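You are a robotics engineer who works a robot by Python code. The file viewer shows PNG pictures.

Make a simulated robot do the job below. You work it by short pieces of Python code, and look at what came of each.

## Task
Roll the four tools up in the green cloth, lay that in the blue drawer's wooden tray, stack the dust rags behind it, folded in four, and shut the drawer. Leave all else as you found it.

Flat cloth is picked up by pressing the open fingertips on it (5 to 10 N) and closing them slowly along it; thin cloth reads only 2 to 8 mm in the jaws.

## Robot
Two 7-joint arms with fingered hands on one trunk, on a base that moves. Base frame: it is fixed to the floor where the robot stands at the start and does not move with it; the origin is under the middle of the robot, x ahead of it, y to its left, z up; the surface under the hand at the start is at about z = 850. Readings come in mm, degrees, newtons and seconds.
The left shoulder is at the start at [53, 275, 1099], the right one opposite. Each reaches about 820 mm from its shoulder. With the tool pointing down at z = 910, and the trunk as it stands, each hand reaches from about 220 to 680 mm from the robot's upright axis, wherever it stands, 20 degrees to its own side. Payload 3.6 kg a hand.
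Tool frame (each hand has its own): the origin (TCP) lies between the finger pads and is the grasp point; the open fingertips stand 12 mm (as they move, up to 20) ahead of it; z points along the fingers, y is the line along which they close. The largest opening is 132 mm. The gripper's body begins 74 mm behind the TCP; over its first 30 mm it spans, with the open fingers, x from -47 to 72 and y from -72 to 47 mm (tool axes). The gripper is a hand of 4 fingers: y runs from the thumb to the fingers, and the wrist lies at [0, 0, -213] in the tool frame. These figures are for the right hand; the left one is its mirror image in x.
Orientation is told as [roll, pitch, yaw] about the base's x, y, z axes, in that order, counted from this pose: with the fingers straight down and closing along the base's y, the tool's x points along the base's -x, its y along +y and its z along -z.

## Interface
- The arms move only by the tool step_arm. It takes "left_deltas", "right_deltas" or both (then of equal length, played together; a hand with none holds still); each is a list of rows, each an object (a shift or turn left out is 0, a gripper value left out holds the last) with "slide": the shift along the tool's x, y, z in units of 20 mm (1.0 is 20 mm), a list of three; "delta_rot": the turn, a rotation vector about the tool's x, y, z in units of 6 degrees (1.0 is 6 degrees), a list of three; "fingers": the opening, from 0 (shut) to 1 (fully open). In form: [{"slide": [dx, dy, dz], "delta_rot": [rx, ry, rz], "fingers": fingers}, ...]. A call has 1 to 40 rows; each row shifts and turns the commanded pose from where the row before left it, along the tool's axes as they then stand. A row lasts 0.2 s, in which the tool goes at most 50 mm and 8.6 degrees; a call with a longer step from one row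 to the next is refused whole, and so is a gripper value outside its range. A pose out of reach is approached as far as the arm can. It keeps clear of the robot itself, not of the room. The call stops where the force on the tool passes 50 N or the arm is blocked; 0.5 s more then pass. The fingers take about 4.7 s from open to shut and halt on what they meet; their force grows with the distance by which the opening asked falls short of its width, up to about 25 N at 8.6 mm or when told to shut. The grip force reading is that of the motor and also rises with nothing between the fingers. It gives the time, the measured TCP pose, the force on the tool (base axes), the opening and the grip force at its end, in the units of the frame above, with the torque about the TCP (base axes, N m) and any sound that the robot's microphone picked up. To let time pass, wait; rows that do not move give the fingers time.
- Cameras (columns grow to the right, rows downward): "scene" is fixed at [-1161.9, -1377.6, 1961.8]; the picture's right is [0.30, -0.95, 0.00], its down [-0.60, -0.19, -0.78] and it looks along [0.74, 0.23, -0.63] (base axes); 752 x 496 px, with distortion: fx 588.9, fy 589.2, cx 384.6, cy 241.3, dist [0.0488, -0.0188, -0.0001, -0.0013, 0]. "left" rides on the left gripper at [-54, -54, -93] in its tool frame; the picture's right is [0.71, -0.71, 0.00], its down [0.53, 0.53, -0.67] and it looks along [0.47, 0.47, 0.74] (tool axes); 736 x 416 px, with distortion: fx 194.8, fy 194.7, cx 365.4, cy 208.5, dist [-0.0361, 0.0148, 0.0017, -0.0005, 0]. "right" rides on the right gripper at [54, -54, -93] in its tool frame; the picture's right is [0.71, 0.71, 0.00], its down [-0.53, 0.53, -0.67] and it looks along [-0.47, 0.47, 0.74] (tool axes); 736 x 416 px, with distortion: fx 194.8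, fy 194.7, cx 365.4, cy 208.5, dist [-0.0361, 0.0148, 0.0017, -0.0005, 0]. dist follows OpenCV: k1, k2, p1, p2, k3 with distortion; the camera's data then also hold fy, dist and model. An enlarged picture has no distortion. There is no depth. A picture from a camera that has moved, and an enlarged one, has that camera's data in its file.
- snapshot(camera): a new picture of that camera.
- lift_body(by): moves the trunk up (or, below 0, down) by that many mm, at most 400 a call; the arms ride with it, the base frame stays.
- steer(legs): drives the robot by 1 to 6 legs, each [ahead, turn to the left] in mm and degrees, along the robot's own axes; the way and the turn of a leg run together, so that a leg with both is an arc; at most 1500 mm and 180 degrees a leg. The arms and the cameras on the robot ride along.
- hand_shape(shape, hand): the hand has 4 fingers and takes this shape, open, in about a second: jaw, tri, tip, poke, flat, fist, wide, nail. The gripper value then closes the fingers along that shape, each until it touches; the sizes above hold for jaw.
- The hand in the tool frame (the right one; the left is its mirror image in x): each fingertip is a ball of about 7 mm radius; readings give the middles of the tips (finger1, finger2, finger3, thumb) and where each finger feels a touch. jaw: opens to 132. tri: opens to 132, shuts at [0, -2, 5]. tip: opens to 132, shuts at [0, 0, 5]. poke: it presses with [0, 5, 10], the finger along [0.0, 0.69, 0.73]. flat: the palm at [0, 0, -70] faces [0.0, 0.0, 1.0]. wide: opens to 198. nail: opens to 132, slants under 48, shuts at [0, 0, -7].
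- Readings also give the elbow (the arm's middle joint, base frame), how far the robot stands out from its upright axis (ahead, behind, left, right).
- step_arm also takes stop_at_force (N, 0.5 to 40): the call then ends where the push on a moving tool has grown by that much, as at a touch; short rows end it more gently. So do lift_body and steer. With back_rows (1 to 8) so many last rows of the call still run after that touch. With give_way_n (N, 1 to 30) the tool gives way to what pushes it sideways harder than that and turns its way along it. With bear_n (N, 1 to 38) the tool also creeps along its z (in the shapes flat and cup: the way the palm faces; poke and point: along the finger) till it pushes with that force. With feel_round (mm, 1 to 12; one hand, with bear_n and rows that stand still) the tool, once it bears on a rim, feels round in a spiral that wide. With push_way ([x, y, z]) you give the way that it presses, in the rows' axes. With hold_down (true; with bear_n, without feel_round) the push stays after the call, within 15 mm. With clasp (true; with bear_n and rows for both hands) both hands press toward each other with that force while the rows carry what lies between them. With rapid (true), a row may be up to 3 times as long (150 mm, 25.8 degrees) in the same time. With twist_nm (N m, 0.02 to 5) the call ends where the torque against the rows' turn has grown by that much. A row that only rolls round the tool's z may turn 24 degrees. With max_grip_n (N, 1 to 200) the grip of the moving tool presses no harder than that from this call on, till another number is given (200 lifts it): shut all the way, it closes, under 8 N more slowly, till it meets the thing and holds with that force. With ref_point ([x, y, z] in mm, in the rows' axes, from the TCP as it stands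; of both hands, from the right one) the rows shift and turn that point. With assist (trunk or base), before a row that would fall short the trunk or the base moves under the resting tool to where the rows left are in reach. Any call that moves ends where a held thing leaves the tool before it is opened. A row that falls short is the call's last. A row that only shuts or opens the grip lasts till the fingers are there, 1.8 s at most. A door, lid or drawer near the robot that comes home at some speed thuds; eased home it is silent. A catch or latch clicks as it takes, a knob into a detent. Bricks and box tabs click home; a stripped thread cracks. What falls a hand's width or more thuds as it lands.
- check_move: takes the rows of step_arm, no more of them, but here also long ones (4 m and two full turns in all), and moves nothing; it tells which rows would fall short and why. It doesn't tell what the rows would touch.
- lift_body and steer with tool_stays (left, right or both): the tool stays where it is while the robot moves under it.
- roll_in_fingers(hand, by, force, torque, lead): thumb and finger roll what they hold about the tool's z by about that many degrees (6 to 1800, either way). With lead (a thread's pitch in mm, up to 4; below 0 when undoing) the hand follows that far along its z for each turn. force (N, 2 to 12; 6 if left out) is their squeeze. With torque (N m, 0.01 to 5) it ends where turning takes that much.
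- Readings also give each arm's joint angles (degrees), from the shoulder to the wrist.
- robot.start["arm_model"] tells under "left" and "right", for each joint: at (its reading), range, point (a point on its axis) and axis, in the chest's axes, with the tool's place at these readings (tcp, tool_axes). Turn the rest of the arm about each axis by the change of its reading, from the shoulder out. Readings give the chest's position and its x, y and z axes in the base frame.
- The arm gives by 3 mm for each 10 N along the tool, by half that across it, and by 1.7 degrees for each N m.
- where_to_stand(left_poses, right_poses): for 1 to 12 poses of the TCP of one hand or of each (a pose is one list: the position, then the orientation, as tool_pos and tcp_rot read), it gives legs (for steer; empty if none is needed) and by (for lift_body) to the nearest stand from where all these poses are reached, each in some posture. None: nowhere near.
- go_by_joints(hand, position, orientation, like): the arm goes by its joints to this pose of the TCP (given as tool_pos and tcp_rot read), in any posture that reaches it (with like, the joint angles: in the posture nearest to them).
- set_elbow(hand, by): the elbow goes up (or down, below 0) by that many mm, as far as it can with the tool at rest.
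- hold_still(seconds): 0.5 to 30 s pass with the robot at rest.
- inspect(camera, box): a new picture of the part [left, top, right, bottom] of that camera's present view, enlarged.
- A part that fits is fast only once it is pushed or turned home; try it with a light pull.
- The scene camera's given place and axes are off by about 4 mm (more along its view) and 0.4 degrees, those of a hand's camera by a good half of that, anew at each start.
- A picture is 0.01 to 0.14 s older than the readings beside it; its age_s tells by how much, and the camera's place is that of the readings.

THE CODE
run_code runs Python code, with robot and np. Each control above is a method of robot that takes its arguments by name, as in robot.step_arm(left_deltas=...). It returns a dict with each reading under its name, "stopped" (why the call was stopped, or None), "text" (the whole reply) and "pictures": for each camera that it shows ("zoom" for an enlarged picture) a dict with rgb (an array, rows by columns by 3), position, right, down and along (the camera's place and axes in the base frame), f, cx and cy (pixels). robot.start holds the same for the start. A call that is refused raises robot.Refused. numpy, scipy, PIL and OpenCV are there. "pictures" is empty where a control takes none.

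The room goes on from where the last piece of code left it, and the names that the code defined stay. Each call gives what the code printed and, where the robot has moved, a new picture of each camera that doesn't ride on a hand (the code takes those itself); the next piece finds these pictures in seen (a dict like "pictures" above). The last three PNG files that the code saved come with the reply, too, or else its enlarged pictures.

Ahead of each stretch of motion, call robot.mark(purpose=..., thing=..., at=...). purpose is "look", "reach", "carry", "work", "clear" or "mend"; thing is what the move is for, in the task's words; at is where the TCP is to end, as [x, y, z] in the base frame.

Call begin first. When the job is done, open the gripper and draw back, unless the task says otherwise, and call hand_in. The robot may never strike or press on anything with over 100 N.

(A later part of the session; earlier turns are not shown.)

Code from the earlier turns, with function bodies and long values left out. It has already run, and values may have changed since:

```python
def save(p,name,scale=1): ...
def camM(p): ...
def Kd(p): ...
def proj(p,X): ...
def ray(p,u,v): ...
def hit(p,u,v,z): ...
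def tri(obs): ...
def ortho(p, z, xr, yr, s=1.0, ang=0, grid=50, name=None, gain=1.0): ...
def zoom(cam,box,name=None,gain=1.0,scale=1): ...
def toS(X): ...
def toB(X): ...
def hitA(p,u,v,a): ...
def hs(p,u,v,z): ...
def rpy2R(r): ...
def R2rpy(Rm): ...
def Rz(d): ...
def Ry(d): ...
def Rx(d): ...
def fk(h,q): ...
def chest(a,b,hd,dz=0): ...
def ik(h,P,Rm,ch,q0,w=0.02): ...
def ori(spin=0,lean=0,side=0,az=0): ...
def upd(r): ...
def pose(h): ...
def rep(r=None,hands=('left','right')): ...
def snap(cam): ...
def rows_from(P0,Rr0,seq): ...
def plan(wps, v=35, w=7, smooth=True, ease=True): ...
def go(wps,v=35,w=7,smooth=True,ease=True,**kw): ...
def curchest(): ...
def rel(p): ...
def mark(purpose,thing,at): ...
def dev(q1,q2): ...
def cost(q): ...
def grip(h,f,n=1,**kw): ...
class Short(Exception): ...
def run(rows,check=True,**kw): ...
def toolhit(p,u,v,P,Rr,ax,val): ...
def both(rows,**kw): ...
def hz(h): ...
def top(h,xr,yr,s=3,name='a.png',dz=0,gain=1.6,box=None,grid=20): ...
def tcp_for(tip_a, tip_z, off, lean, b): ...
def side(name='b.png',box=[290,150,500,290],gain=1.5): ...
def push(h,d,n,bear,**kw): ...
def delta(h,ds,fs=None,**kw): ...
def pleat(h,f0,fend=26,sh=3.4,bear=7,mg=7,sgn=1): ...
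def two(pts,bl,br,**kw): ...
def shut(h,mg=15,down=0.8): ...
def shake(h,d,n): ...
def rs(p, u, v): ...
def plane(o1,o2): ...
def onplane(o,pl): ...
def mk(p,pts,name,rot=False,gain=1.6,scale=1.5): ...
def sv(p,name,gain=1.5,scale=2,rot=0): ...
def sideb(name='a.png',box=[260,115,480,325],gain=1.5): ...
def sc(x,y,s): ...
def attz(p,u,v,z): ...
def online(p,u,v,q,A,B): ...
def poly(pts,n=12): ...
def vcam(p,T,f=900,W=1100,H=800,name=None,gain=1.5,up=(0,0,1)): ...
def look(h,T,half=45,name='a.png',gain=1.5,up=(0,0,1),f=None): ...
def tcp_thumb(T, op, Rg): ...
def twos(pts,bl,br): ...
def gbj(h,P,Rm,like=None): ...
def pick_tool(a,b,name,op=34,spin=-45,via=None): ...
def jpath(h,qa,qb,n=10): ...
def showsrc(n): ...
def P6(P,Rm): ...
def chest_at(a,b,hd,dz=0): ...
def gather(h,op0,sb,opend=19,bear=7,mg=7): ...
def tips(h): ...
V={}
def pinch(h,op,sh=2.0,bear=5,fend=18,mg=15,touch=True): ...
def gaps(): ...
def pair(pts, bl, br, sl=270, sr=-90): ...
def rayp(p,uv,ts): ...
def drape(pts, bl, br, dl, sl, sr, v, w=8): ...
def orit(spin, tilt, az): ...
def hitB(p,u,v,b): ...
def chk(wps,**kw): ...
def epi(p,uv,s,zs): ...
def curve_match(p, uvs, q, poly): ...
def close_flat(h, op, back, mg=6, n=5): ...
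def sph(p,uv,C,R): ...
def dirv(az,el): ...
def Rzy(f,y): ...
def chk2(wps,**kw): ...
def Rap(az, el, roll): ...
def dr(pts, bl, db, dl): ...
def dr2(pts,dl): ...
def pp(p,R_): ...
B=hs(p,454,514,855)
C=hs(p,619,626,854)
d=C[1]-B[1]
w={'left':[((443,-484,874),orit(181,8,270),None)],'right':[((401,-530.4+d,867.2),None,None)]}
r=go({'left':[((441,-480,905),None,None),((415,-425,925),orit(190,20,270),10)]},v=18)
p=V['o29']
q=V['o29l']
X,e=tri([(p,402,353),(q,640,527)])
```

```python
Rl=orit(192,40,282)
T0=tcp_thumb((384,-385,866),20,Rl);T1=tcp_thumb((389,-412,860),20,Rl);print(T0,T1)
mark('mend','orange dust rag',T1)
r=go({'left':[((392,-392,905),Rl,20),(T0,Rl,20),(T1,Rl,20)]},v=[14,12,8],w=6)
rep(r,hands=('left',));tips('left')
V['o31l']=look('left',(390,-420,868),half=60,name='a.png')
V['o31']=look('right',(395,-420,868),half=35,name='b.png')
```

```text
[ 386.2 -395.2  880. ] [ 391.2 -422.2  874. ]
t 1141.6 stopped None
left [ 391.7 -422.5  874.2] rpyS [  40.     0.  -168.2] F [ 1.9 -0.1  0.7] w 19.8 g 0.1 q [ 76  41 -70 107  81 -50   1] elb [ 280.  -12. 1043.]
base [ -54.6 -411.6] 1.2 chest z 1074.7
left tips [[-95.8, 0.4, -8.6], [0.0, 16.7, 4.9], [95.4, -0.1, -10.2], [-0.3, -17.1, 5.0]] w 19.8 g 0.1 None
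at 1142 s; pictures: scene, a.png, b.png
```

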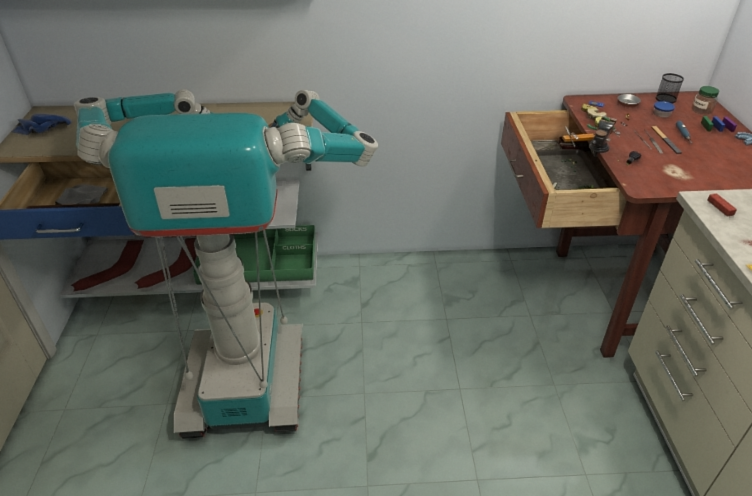

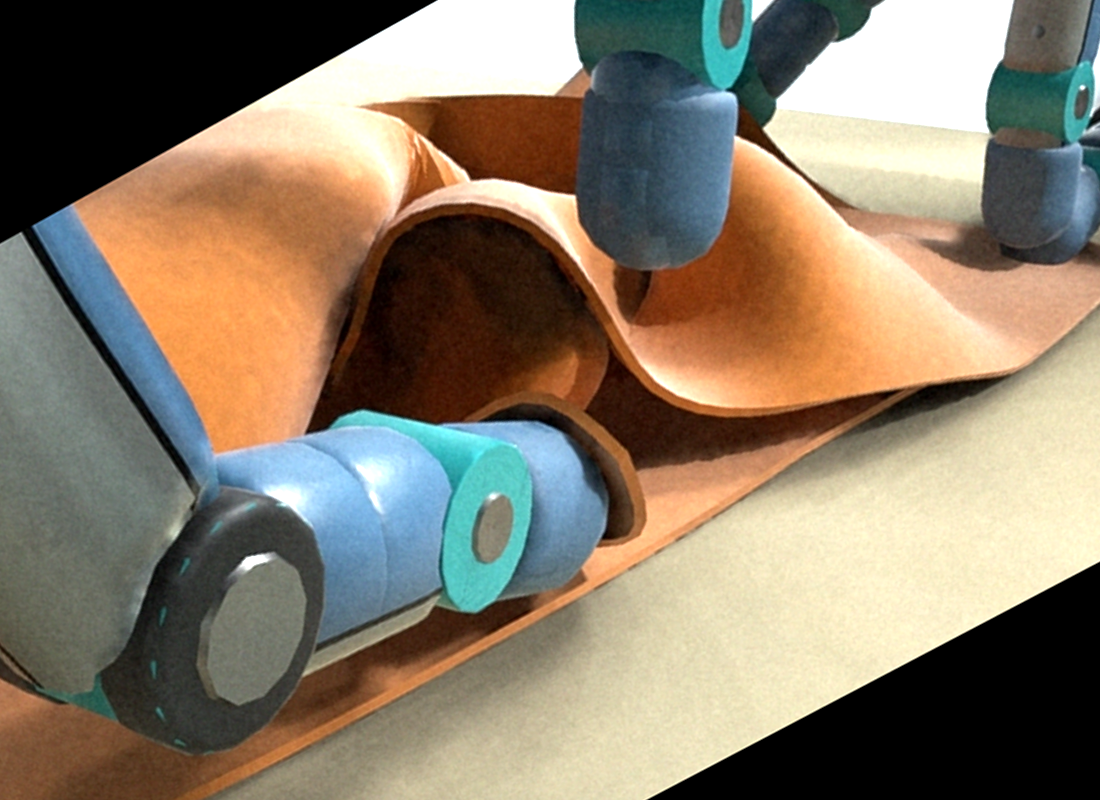

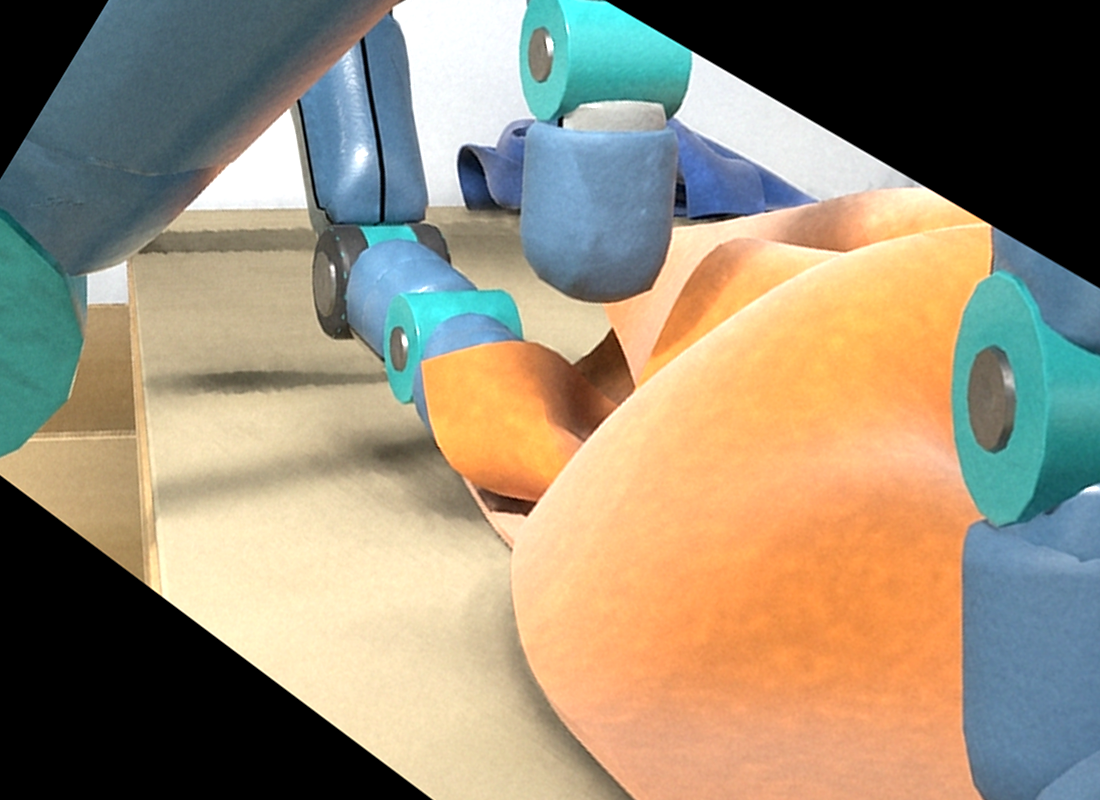

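```python
r=close_flat('left',20,(1.5,6,-8),mg=6,n=5)
rep(r,hands=('left',))
r=go({'left':[((392,-402,880),None,None)]},v=8)
tips('left')
V['o32l']=look('left',(392,-410,872),half=60,name='a.png')
V['o32']=look('right',(395,-410,872),half=35,name='b.png')
```

```text
left tips [[-92.6, 0.0, -7.1], [0.5, 4.5, 10.3], [91.0, 0.1, -4.4], [0.3, -5.8, 7.4]] w 0.0 g 6.0 None
t 1143.5 stopped None
left [ 392.5 -416.3  865.7] rpyS [  40.     0.  -168.2] F [ 1.9 -0.1  0.6] w 0.0 g 6.0 q [ 75  42 -70 107  81 -49   0] elb [ 276.   -6. 1039.]
base [ -54.6 -411.6] 1.2 chest z 1074.7
left tips [[-78.1, -0.4, 2.7], [0.5, 5.6, 9.8], [80.5, -0.6, 3.6], [-0.1, -5.2, 7.1]] w 0.0 g 5.7 None
at 1145 s; pictures: scene, a.png, b.png
```

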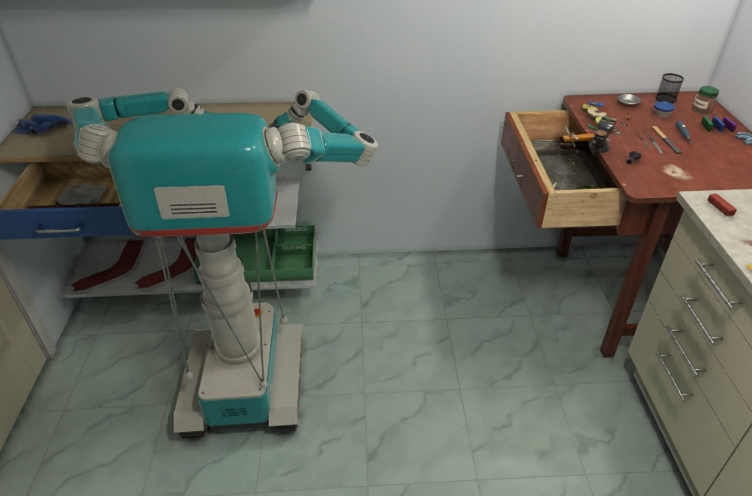

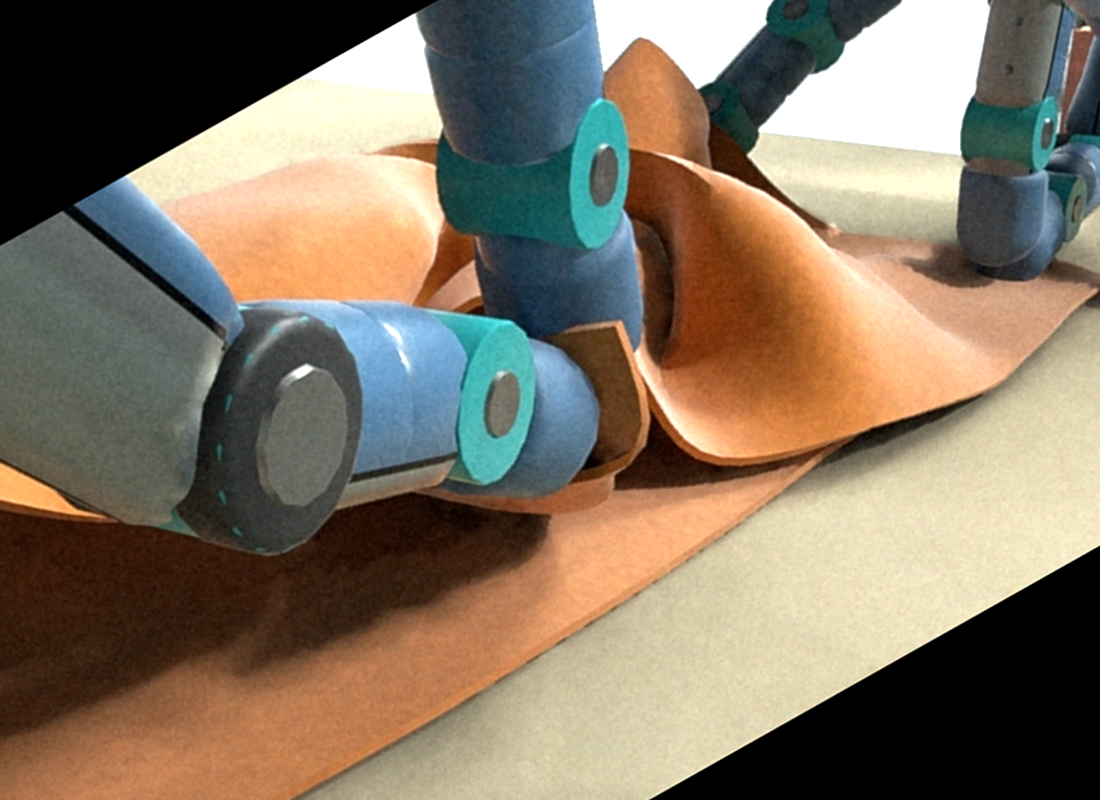

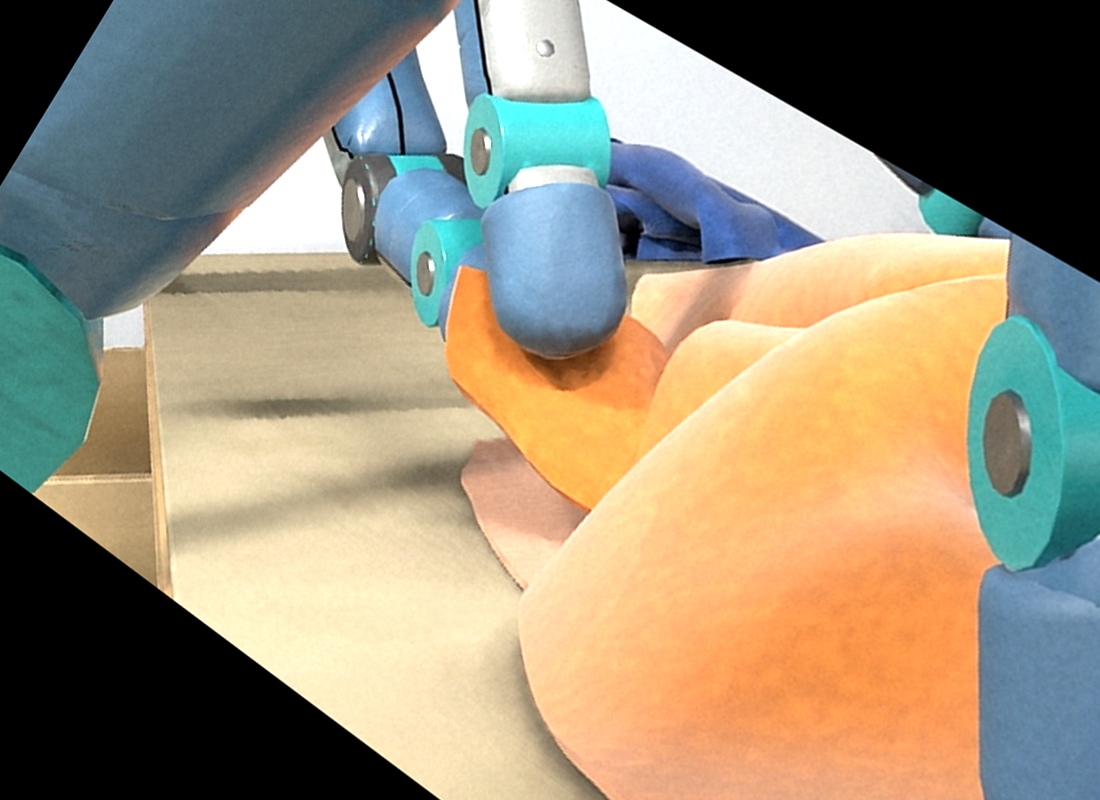

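```python
mark('mend','orange dust rag',(470,-385,970))
Lp=[((405,-375,920),orit(196,40,286),None),((455,-375,960),orit(205,38,295),None),((480,-380,962),orit(208,36,298),None)]
r=go({'left':Lp},v=16,w=6)
rep(r);tips('left')
V['o33']=look('right',(450,-430,890),half=120,name='a.png')
V['o33l']=vcam(snap('left'),(450,-420,870),f=480,name='b.png',gain=1.5,up=(0,0,1))
```

```text
t 1147.5 stopped None
left [ 479.6 -380.2  961. ] rpyS [  36.3    0.  -152.2] F [ 1.3 -0.8  0.1] w 0.0 g 6.0 q [ 87  44 -66  95  88 -60   6] elb [ 284.  -14. 1105.]
right [ 401.2 -567.   867.6] rpyS [42.   0.2 -0.1] F [-0.2  1.9  3.6] w 0.0 g 12.1 q [ 42  51 -29 107  94 -78 -41] elb [ 194. -894.  943.]
base [ -54.6 -411.6] 1.2 chest z 1074.9
left tips [[-74.5, 0.3, 4.2], [0.5, 5.6, 9.8], [80.5, -0.6, 3.6], [-0.1, -5.2, 7.1]] w 0.0 g 6.0 None
at 1148 s; pictures: scene, a.png, b.png
```

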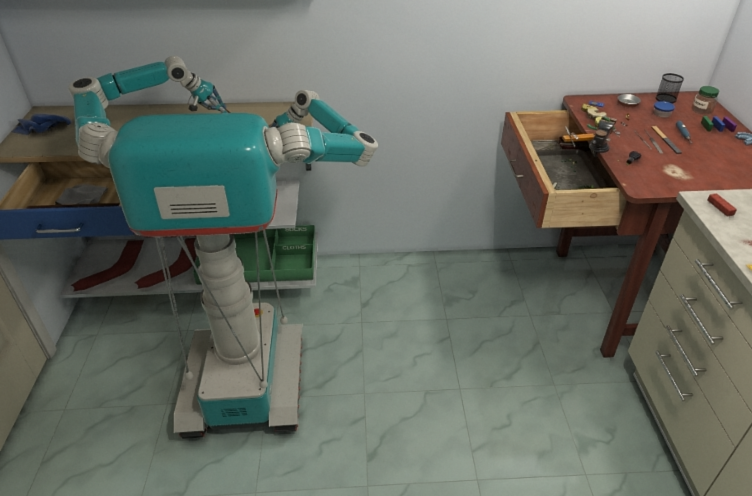

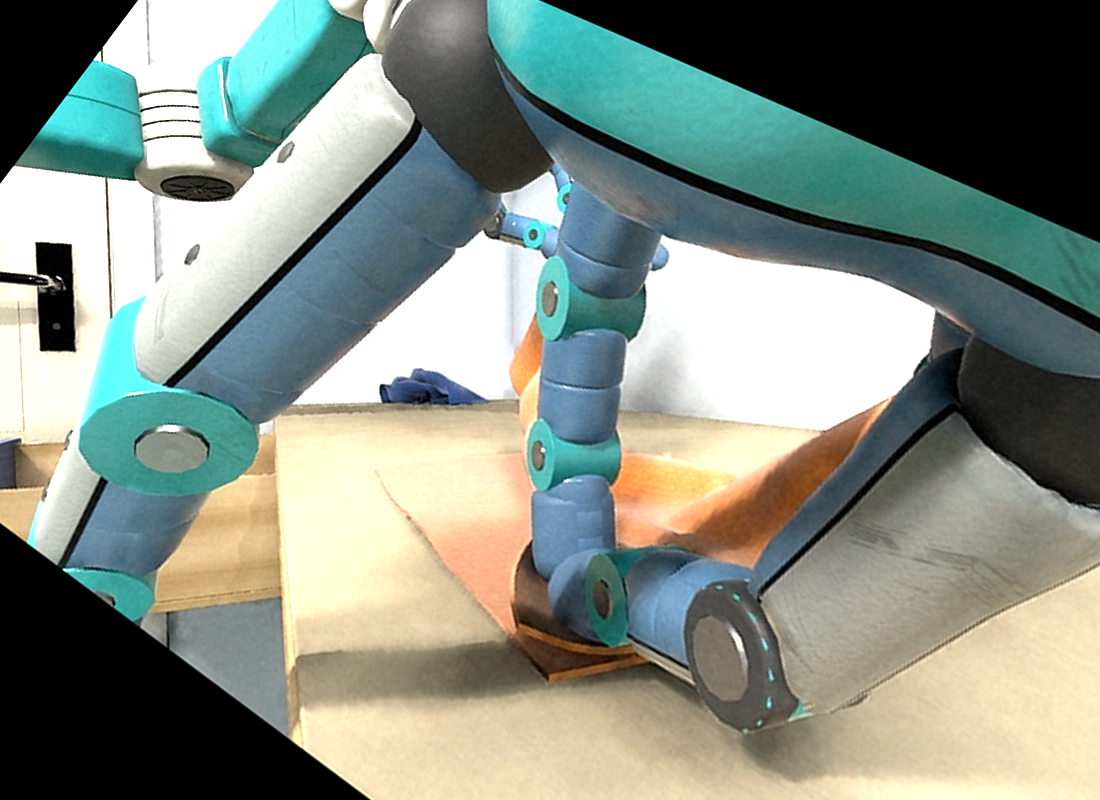

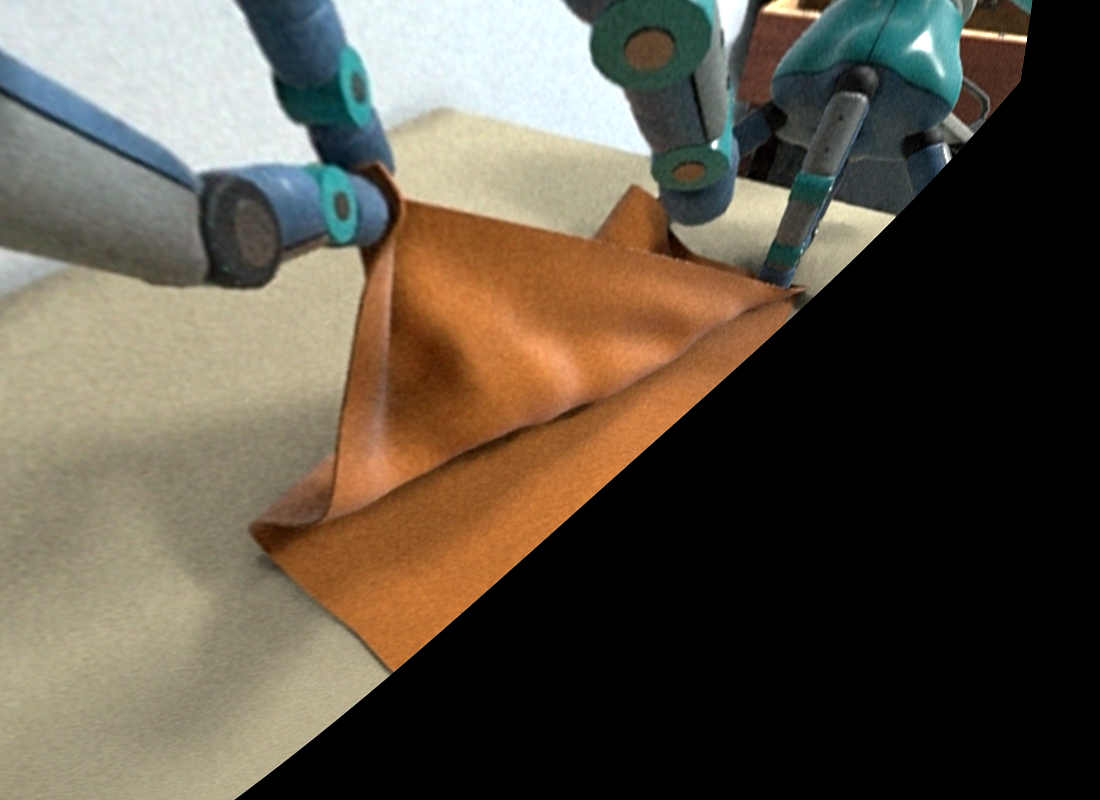

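```python
Rl=orit(200,44,290)
mark('mend','orange dust rag',(405,-333,874))
Lp=[((450,-358,935),orit(204,40,294),None),((420,-340,900),Rl,None),((404,-333,880),Rl,None)]
r=go({'left':Lp},v=14,w=6)
rep(r);tips('left')
V['o34']=look('right',(430,-400,870),half=120,name='a.png')
V['o34l']=vcam(snap('left'),(440,-400,860),f=480,name='b.png',gain=1.5,up=(0,0,1))
```

```text
t 1149.9 stopped None
left [ 403.9 -332.4  880.9] rpyS [  43.5    0.  -159.7] F [ 1.7 -0.5  0.6] w 0.0 g 6.0 q [ 70  57 -67 116  81 -45   2] elb [ 232.   68. 1050.]
right [ 401.1 -567.1  867.5] rpyS [42.   0.2 -0.1] F [-0.6  1.5  3.1] w 0.0 g 11.9 q [ 43  51 -28 107  94 -78 -40] elb [ 195. -894.  942.]
base [ -54.6 -411.6] 1.2 chest z 1073.4
left tips [[-74.5, 0.3, 4.2], [0.5, 5.6, 9.8], [80.3, 0.1, 1.7], [-0.1, -5.2, 7.1]] w 0.0 g 6.0 None
at 1150 s; pictures: scene, a.png, b.png
```

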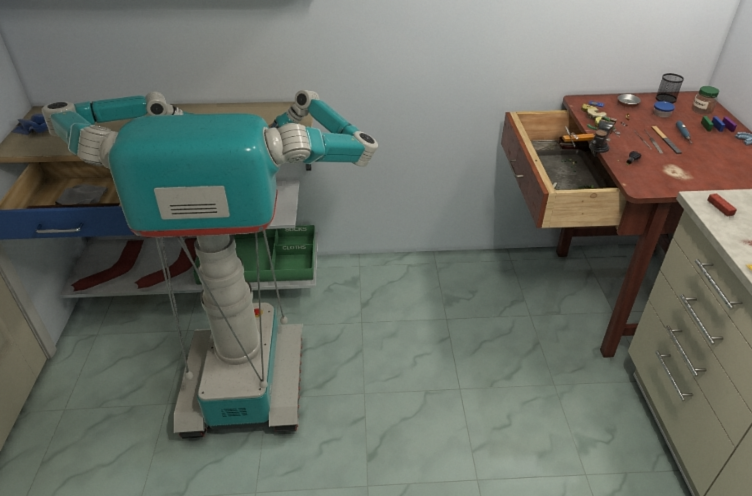

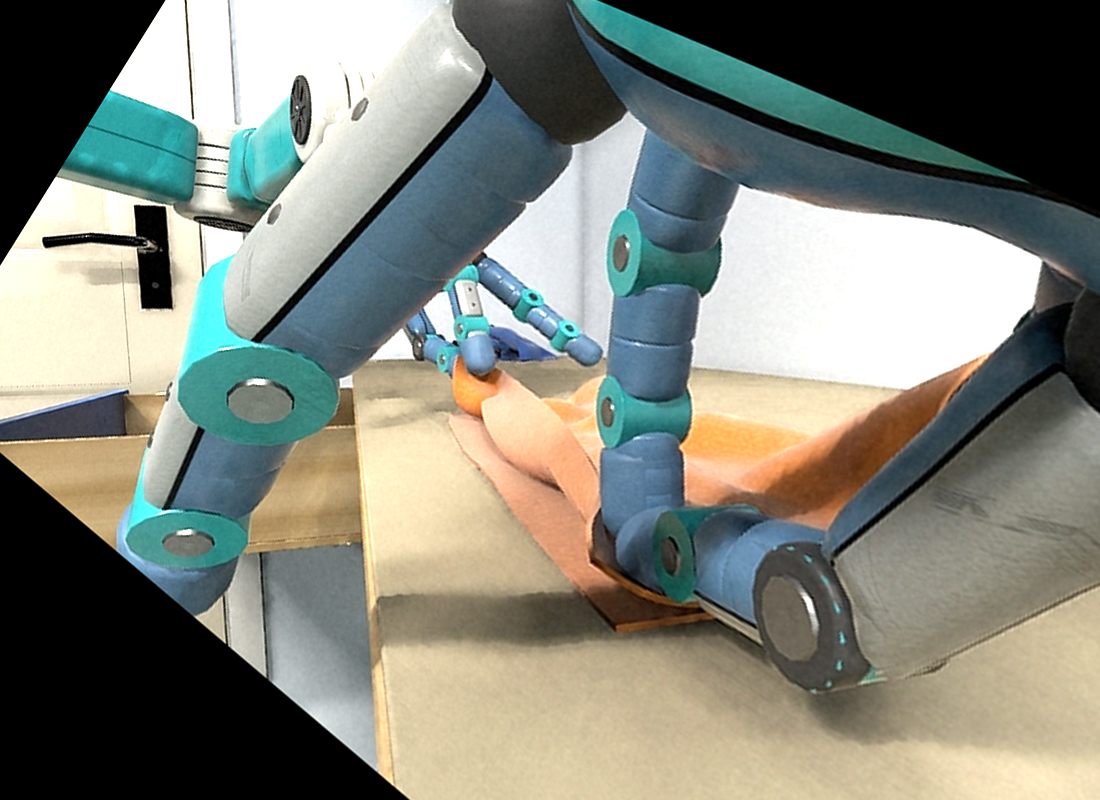

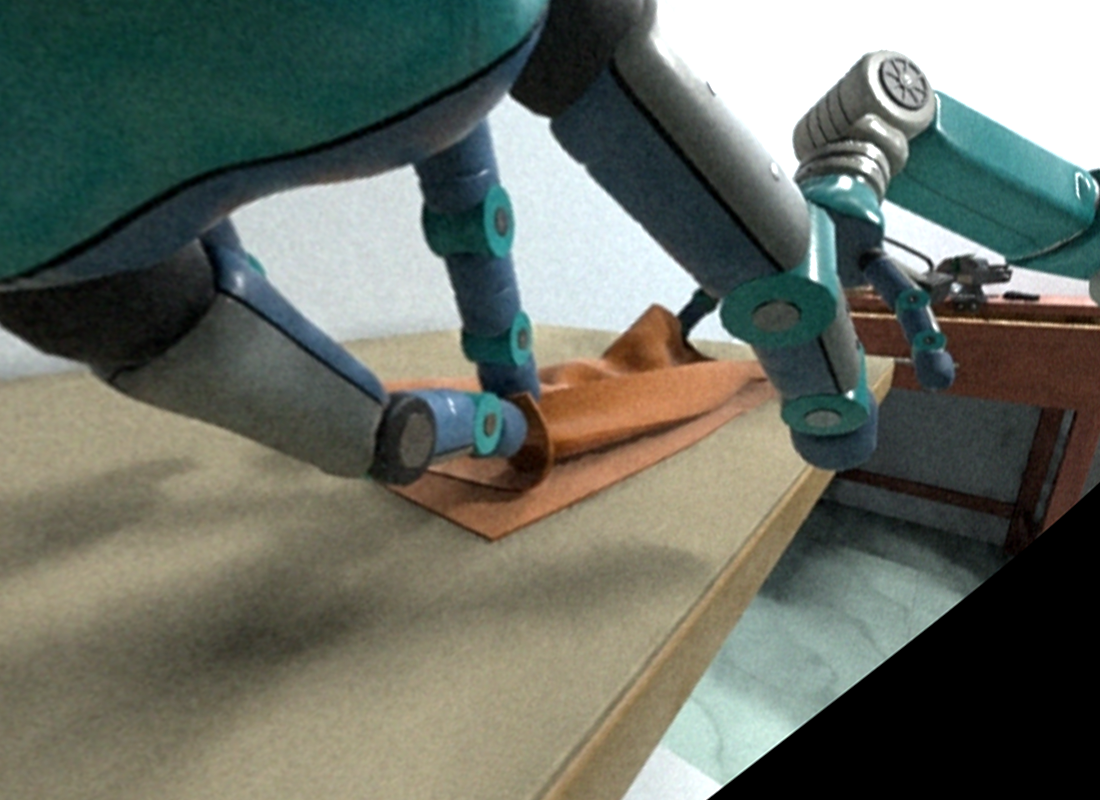

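```python
mark('mend','orange dust rag',(425,-570,878))
Rr_=orit(0,45,90)
w={'left':[((404,-338,882),None,None),((404,-340,884),None,None)],'right':[((402,-575,884),Rr_,10),(tcp_thumb((432,-606,868),22,Rr_),Rr_,22)]}
r=go(w,v=12,w=6,max_grip_n=6)
rep(r);tips('right');tips('left')
V['o35']=look('right',(430,-565,870),half=90,name='a.png')
V['o35l']=look('left',(430,-540,868),half=40,name='b.png')
```

```text
t 1151.4 stopped None
left [ 404.9 -339.6  884. ] rpyS [  43.5   -0.1 -159.7] F [ 1.8 -0.1  0.8] w 0.0 g 5.6 q [ 71  56 -66 116  80 -45   3] elb [ 236.   63. 1050.]
right [ 431.9 -595.2  883. ] rpyS [44.9 -0.3  0. ] F [-1.1  1.3  1.5] w 21.6 g 0.2 q [ 44  51 -25  98  99 -80 -49] elb [ 198. -896.  949.]
base [ -54.6 -411.6] 1.2 chest z 1073.5
right tips [[93.2, -1.0, -7.2], [0.2, 17.4, 4.7], [-95.8, 0.8, -9.8], [0.2, -17.9, 5.0]] w 21.6 g 0.2 None
left tips [[-74.5, 0.3, 4.2], [0.5, 5.6, 9.8], [80.3, 0.1, 1.7], [-0.1, -5.2, 7.1]] w 0.0 g 5.6 None
at 1151 s; pictures: scene, a.png, b.png
```

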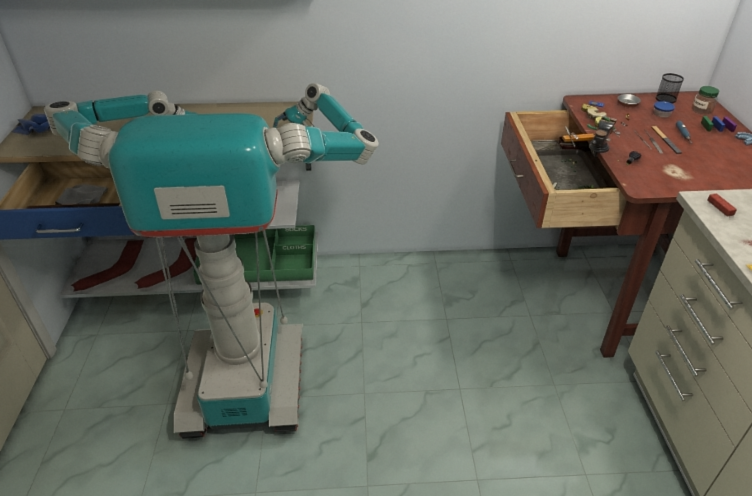

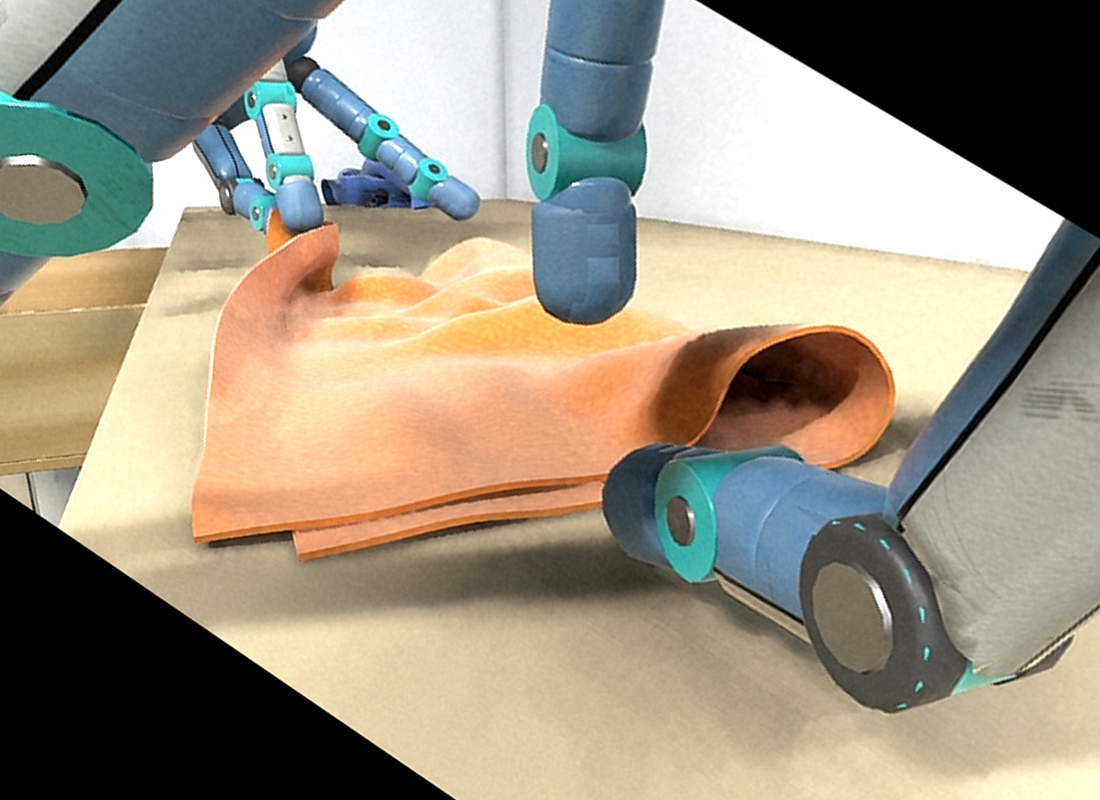

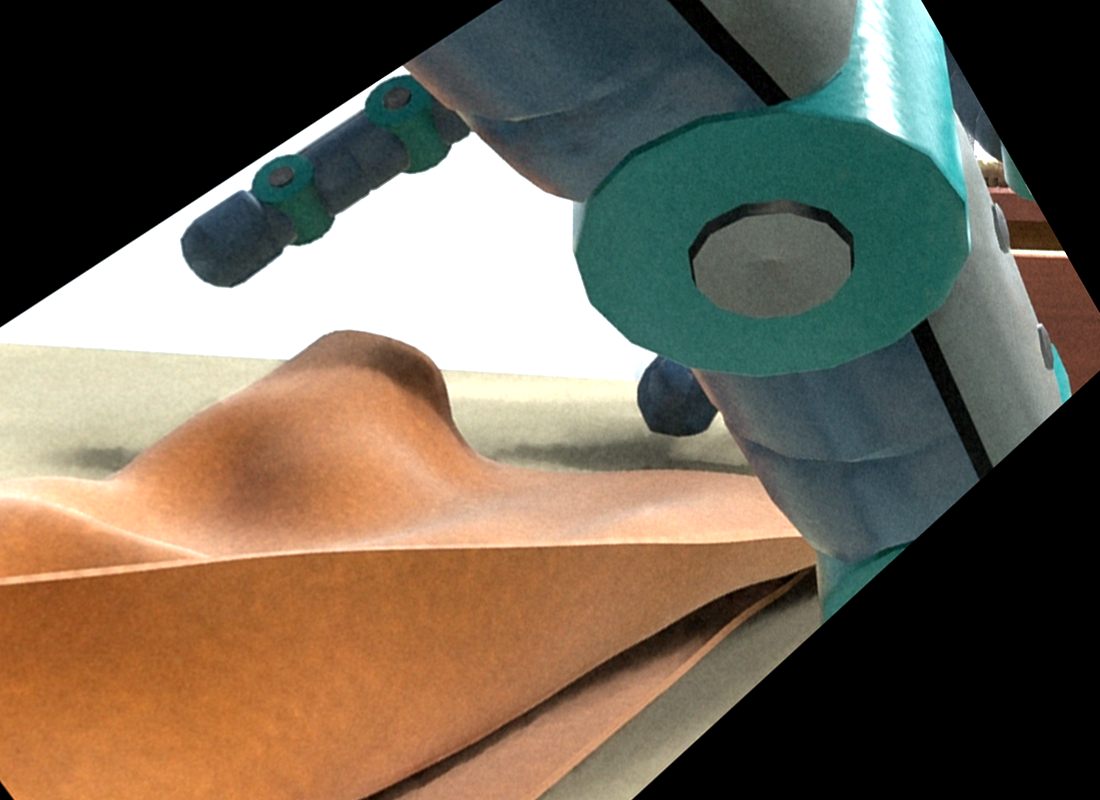

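```python
print('D',hs(V['o34l'],493,540,850).round(),'B',hs(V['o35'],196,540,856).round(),'C',hs(V['o35'],300,560,854).round())
Rl=orit(212,48,302)
r=go({'left':[((388,-333,878),Rl,None),((390,-329,871),Rl,None)]},v=8,w=5)
r=upd(robot.step_arm(left_deltas=[{'fingers':9/132}]*2))
mark('clear','orange dust rag',(410,-370,945))
w={'left':[((382,-314,873),None,None),((385,-318,900),orit(205,35,295),None),((415,-380,950),orit(190,10,280),40)],
   'right':[((431,-602,890),None,None),((426,-615,912),orit(-2,40,88),None),((420,-630,935),orit(-5,35,85),None)]}
r=go(w,v=[9,15,22],w=6)
rep(r)
V['o36']=look('right',(450,-450,860),half=90,name='a.png')
V['o36l']=top('left',(360,560),(-600,-280),s=3,name='b.png',dz=4)
```

```text
D [ 393. -323.  850.] B [ 372. -571.  856.] C [ 386. -579.  854.]
t 1157.3 stopped None
left [ 414.5 -380.   949.1] rpyS [  10.1   -0.2 -169.9] F [ 2.  -0.3  0.5] w 40.7 g 0.1 q [ 97  35 -72  90 100 -83  -6] elb [ 299.  -75. 1141.]
right [ 420.3 -630.4  935.2] rpyS [35.   0.2 -4.9] F [-0.9  0.7  1.7] w 21.6 g 0.2 q [ 50  59 -24 104  99 -87 -36] elb [ 201. -918.  997.]
base [ -54.6 -411.6] 1.2 chest z 1072.7
at 1157 s; pictures: scene, a.png, b.png
```

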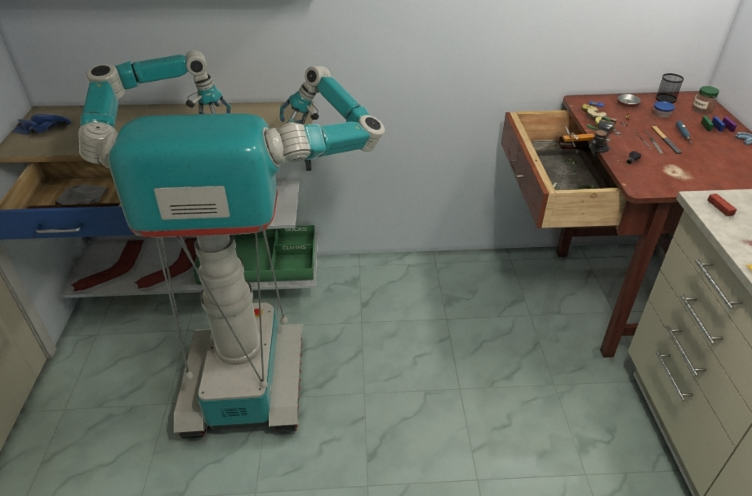

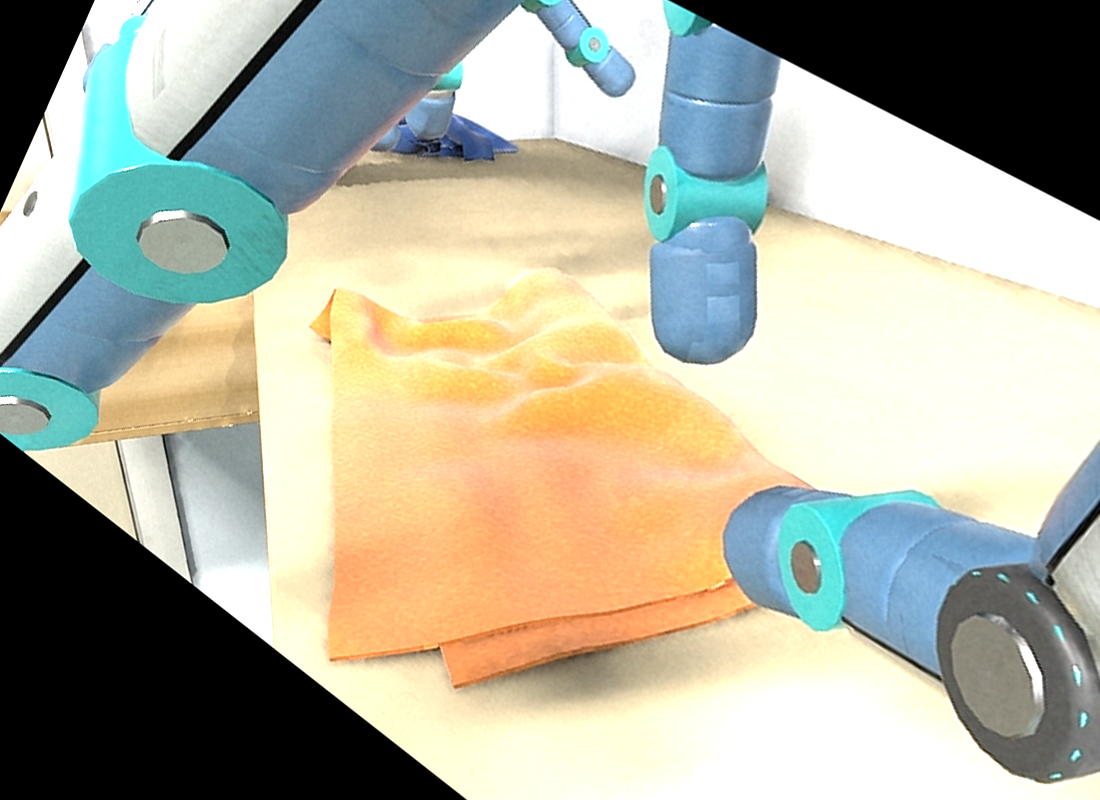

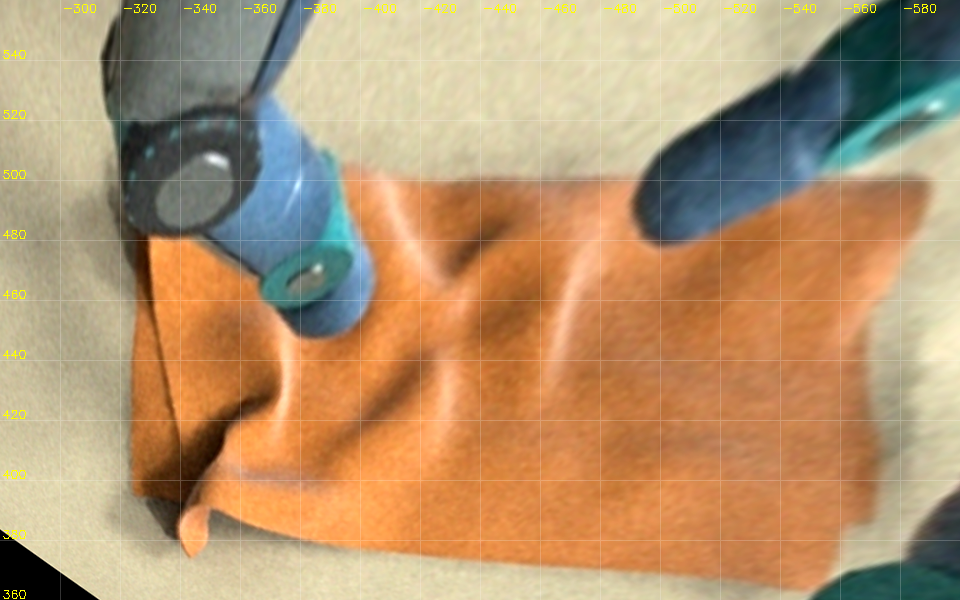

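```python
mark('reach','orange dust rag',(450,-443,863))
Rl=ori(181)
r=go({'left':[((445,-432,905),Rl,68),((450,-443,885),Rl,68),((450,-443,869),Rl,68)]},v=[14,12,10],w=5)
r=delta('left',[[0,0,-3]]*4,stop_at_force=2.5);print('touch',pose('left')[0][2])
mark('work','orange dust rag',(450,-467,860))
V['o37a']=top('left',(360,560),(-600,-280),s=3,name='a.png',dz=4)
rows=[{}]*4+[{'slide':[0,2/20,0],'fingers':float(f/132)} for f in np.arange(64,39,-4)]+[{}]*2
r=upd(robot.step_arm(left_deltas=rows,bear_n=11,max_grip_n=15))
rep(r,hands=('left',));tips('left')
V['o37']=look('right',(440,-440,865),half=85,name='c.png')
V['o37l']=top('left',(360,560),(-600,-280),s=3,name='b.png',dz=4)
```

```text
touch 861.8
t 1164.2 stopped None
left [ 451.4 -456.5  858.9] rpyS [  -0.6    0.3 -178.7] F [ 2.5  0.4 12.3] w 24.1 g 9.9 q [ 97   8 -78  55  93 -86 -25] elb [ 298. -214. 1094.]
base [ -54.6 -411.6] 1.2 chest z 1072.8
left tips [[-85.0, 0.5, -0.7], [0.8, -0.7, 2.6], [84.9, -0.1, -0.9], [0.0, -29.7, 1.7]] w 24.1 g 9.9 None
at 1164 s; pictures: scene, a.png, c.png, b.png
```

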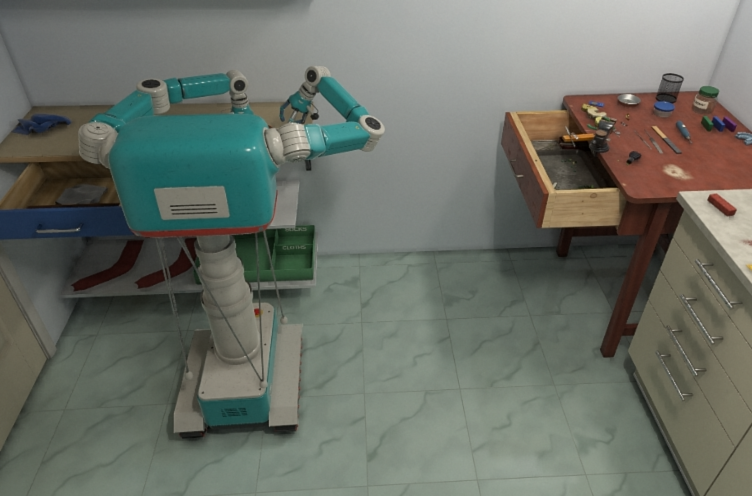

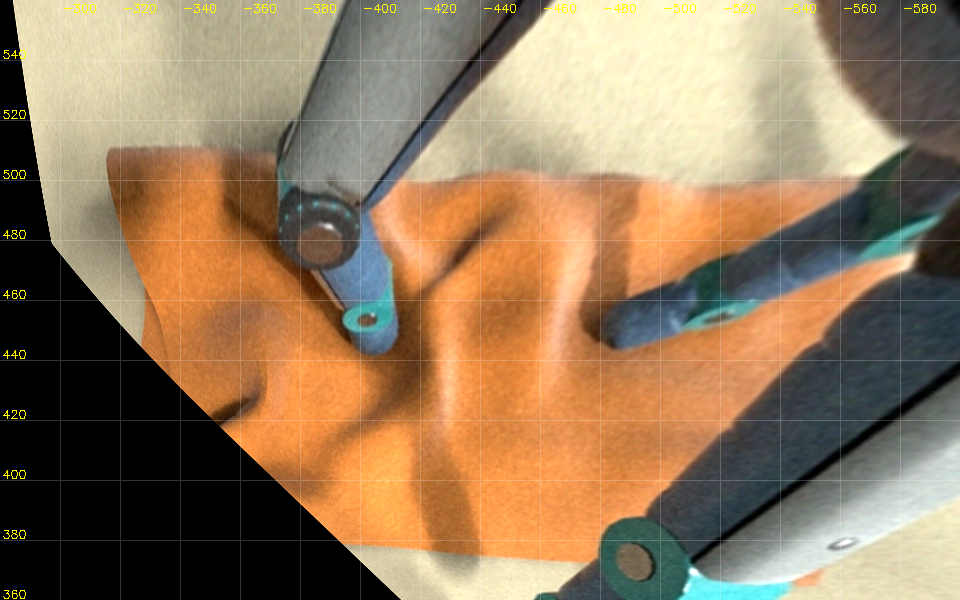

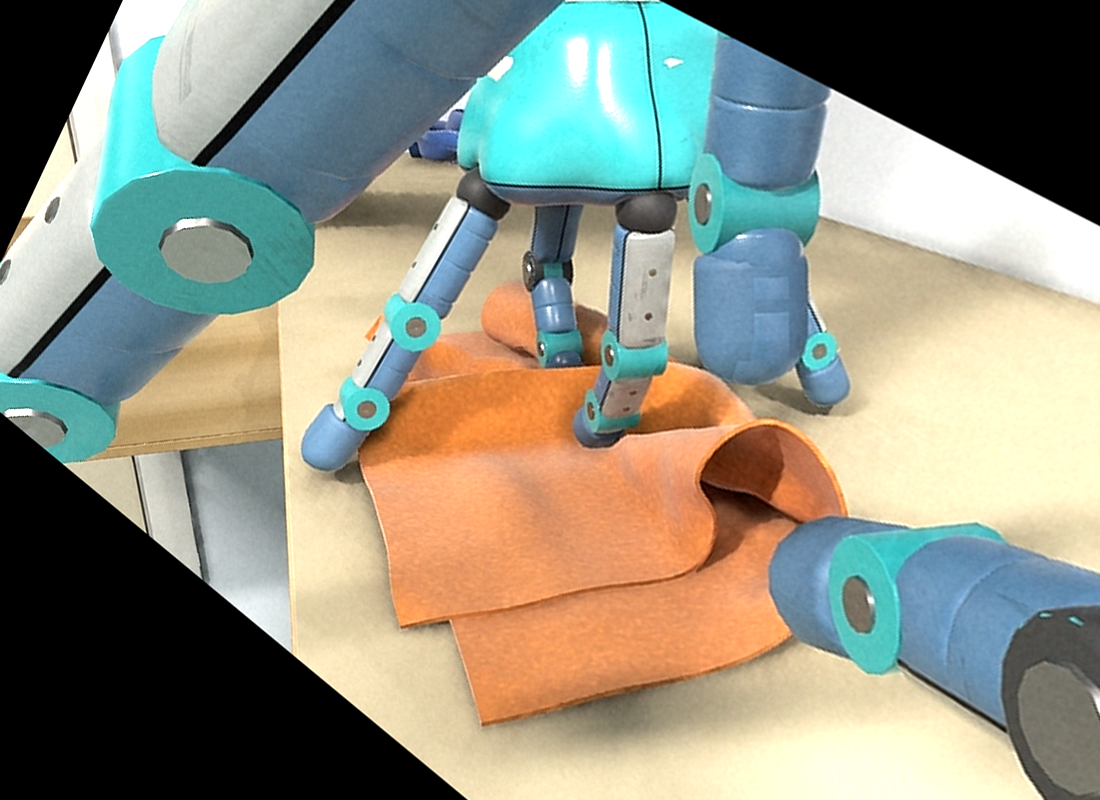

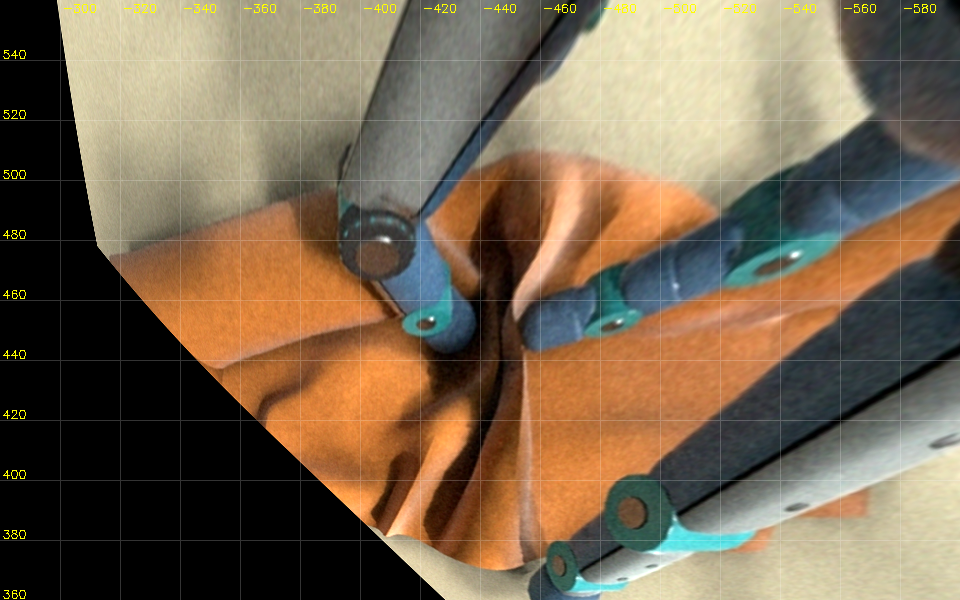

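```python
mark('mend','orange dust rag',(450,-445,861))
fs=np.linspace(30,88,12)
rows=[{}]*3+[{'slide':[0,-11/12/20,0],'fingers':float(f/132)} for f in fs]+[{}]*2
r=upd(robot.step_arm(left_deltas=rows,bear_n=3.5,max_grip_n=15))
rep(r,hands=('left',));tips('left')
V['o38']=look('right',(440,-440,865),half=85,name='c.png')
V['o38l']=top('left',(360,560),(-600,-280),s=3,name='b.png',dz=4)
```

```text
t 1170.5 stopped None
left [ 451.1 -445.3  859.5] rpyS [  -0.3    0.1 -178.7] F [1.8 0.9 3. ] w 54.7 g 4.9 q [ 96  11 -78  58  93 -86 -24] elb [ 302. -198. 1093.]
base [ -54.6 -411.6] 1.2 chest z 1072.5
left tips [[-88.0, 0.5, -2.0], [0.8, 24.8, 1.8], [89.5, -0.2, -3.2], [-0.2, -33.0, 3.2]] w 54.7 g 4.9 None
at 1171 s; pictures: scene, c.png, b.png
```

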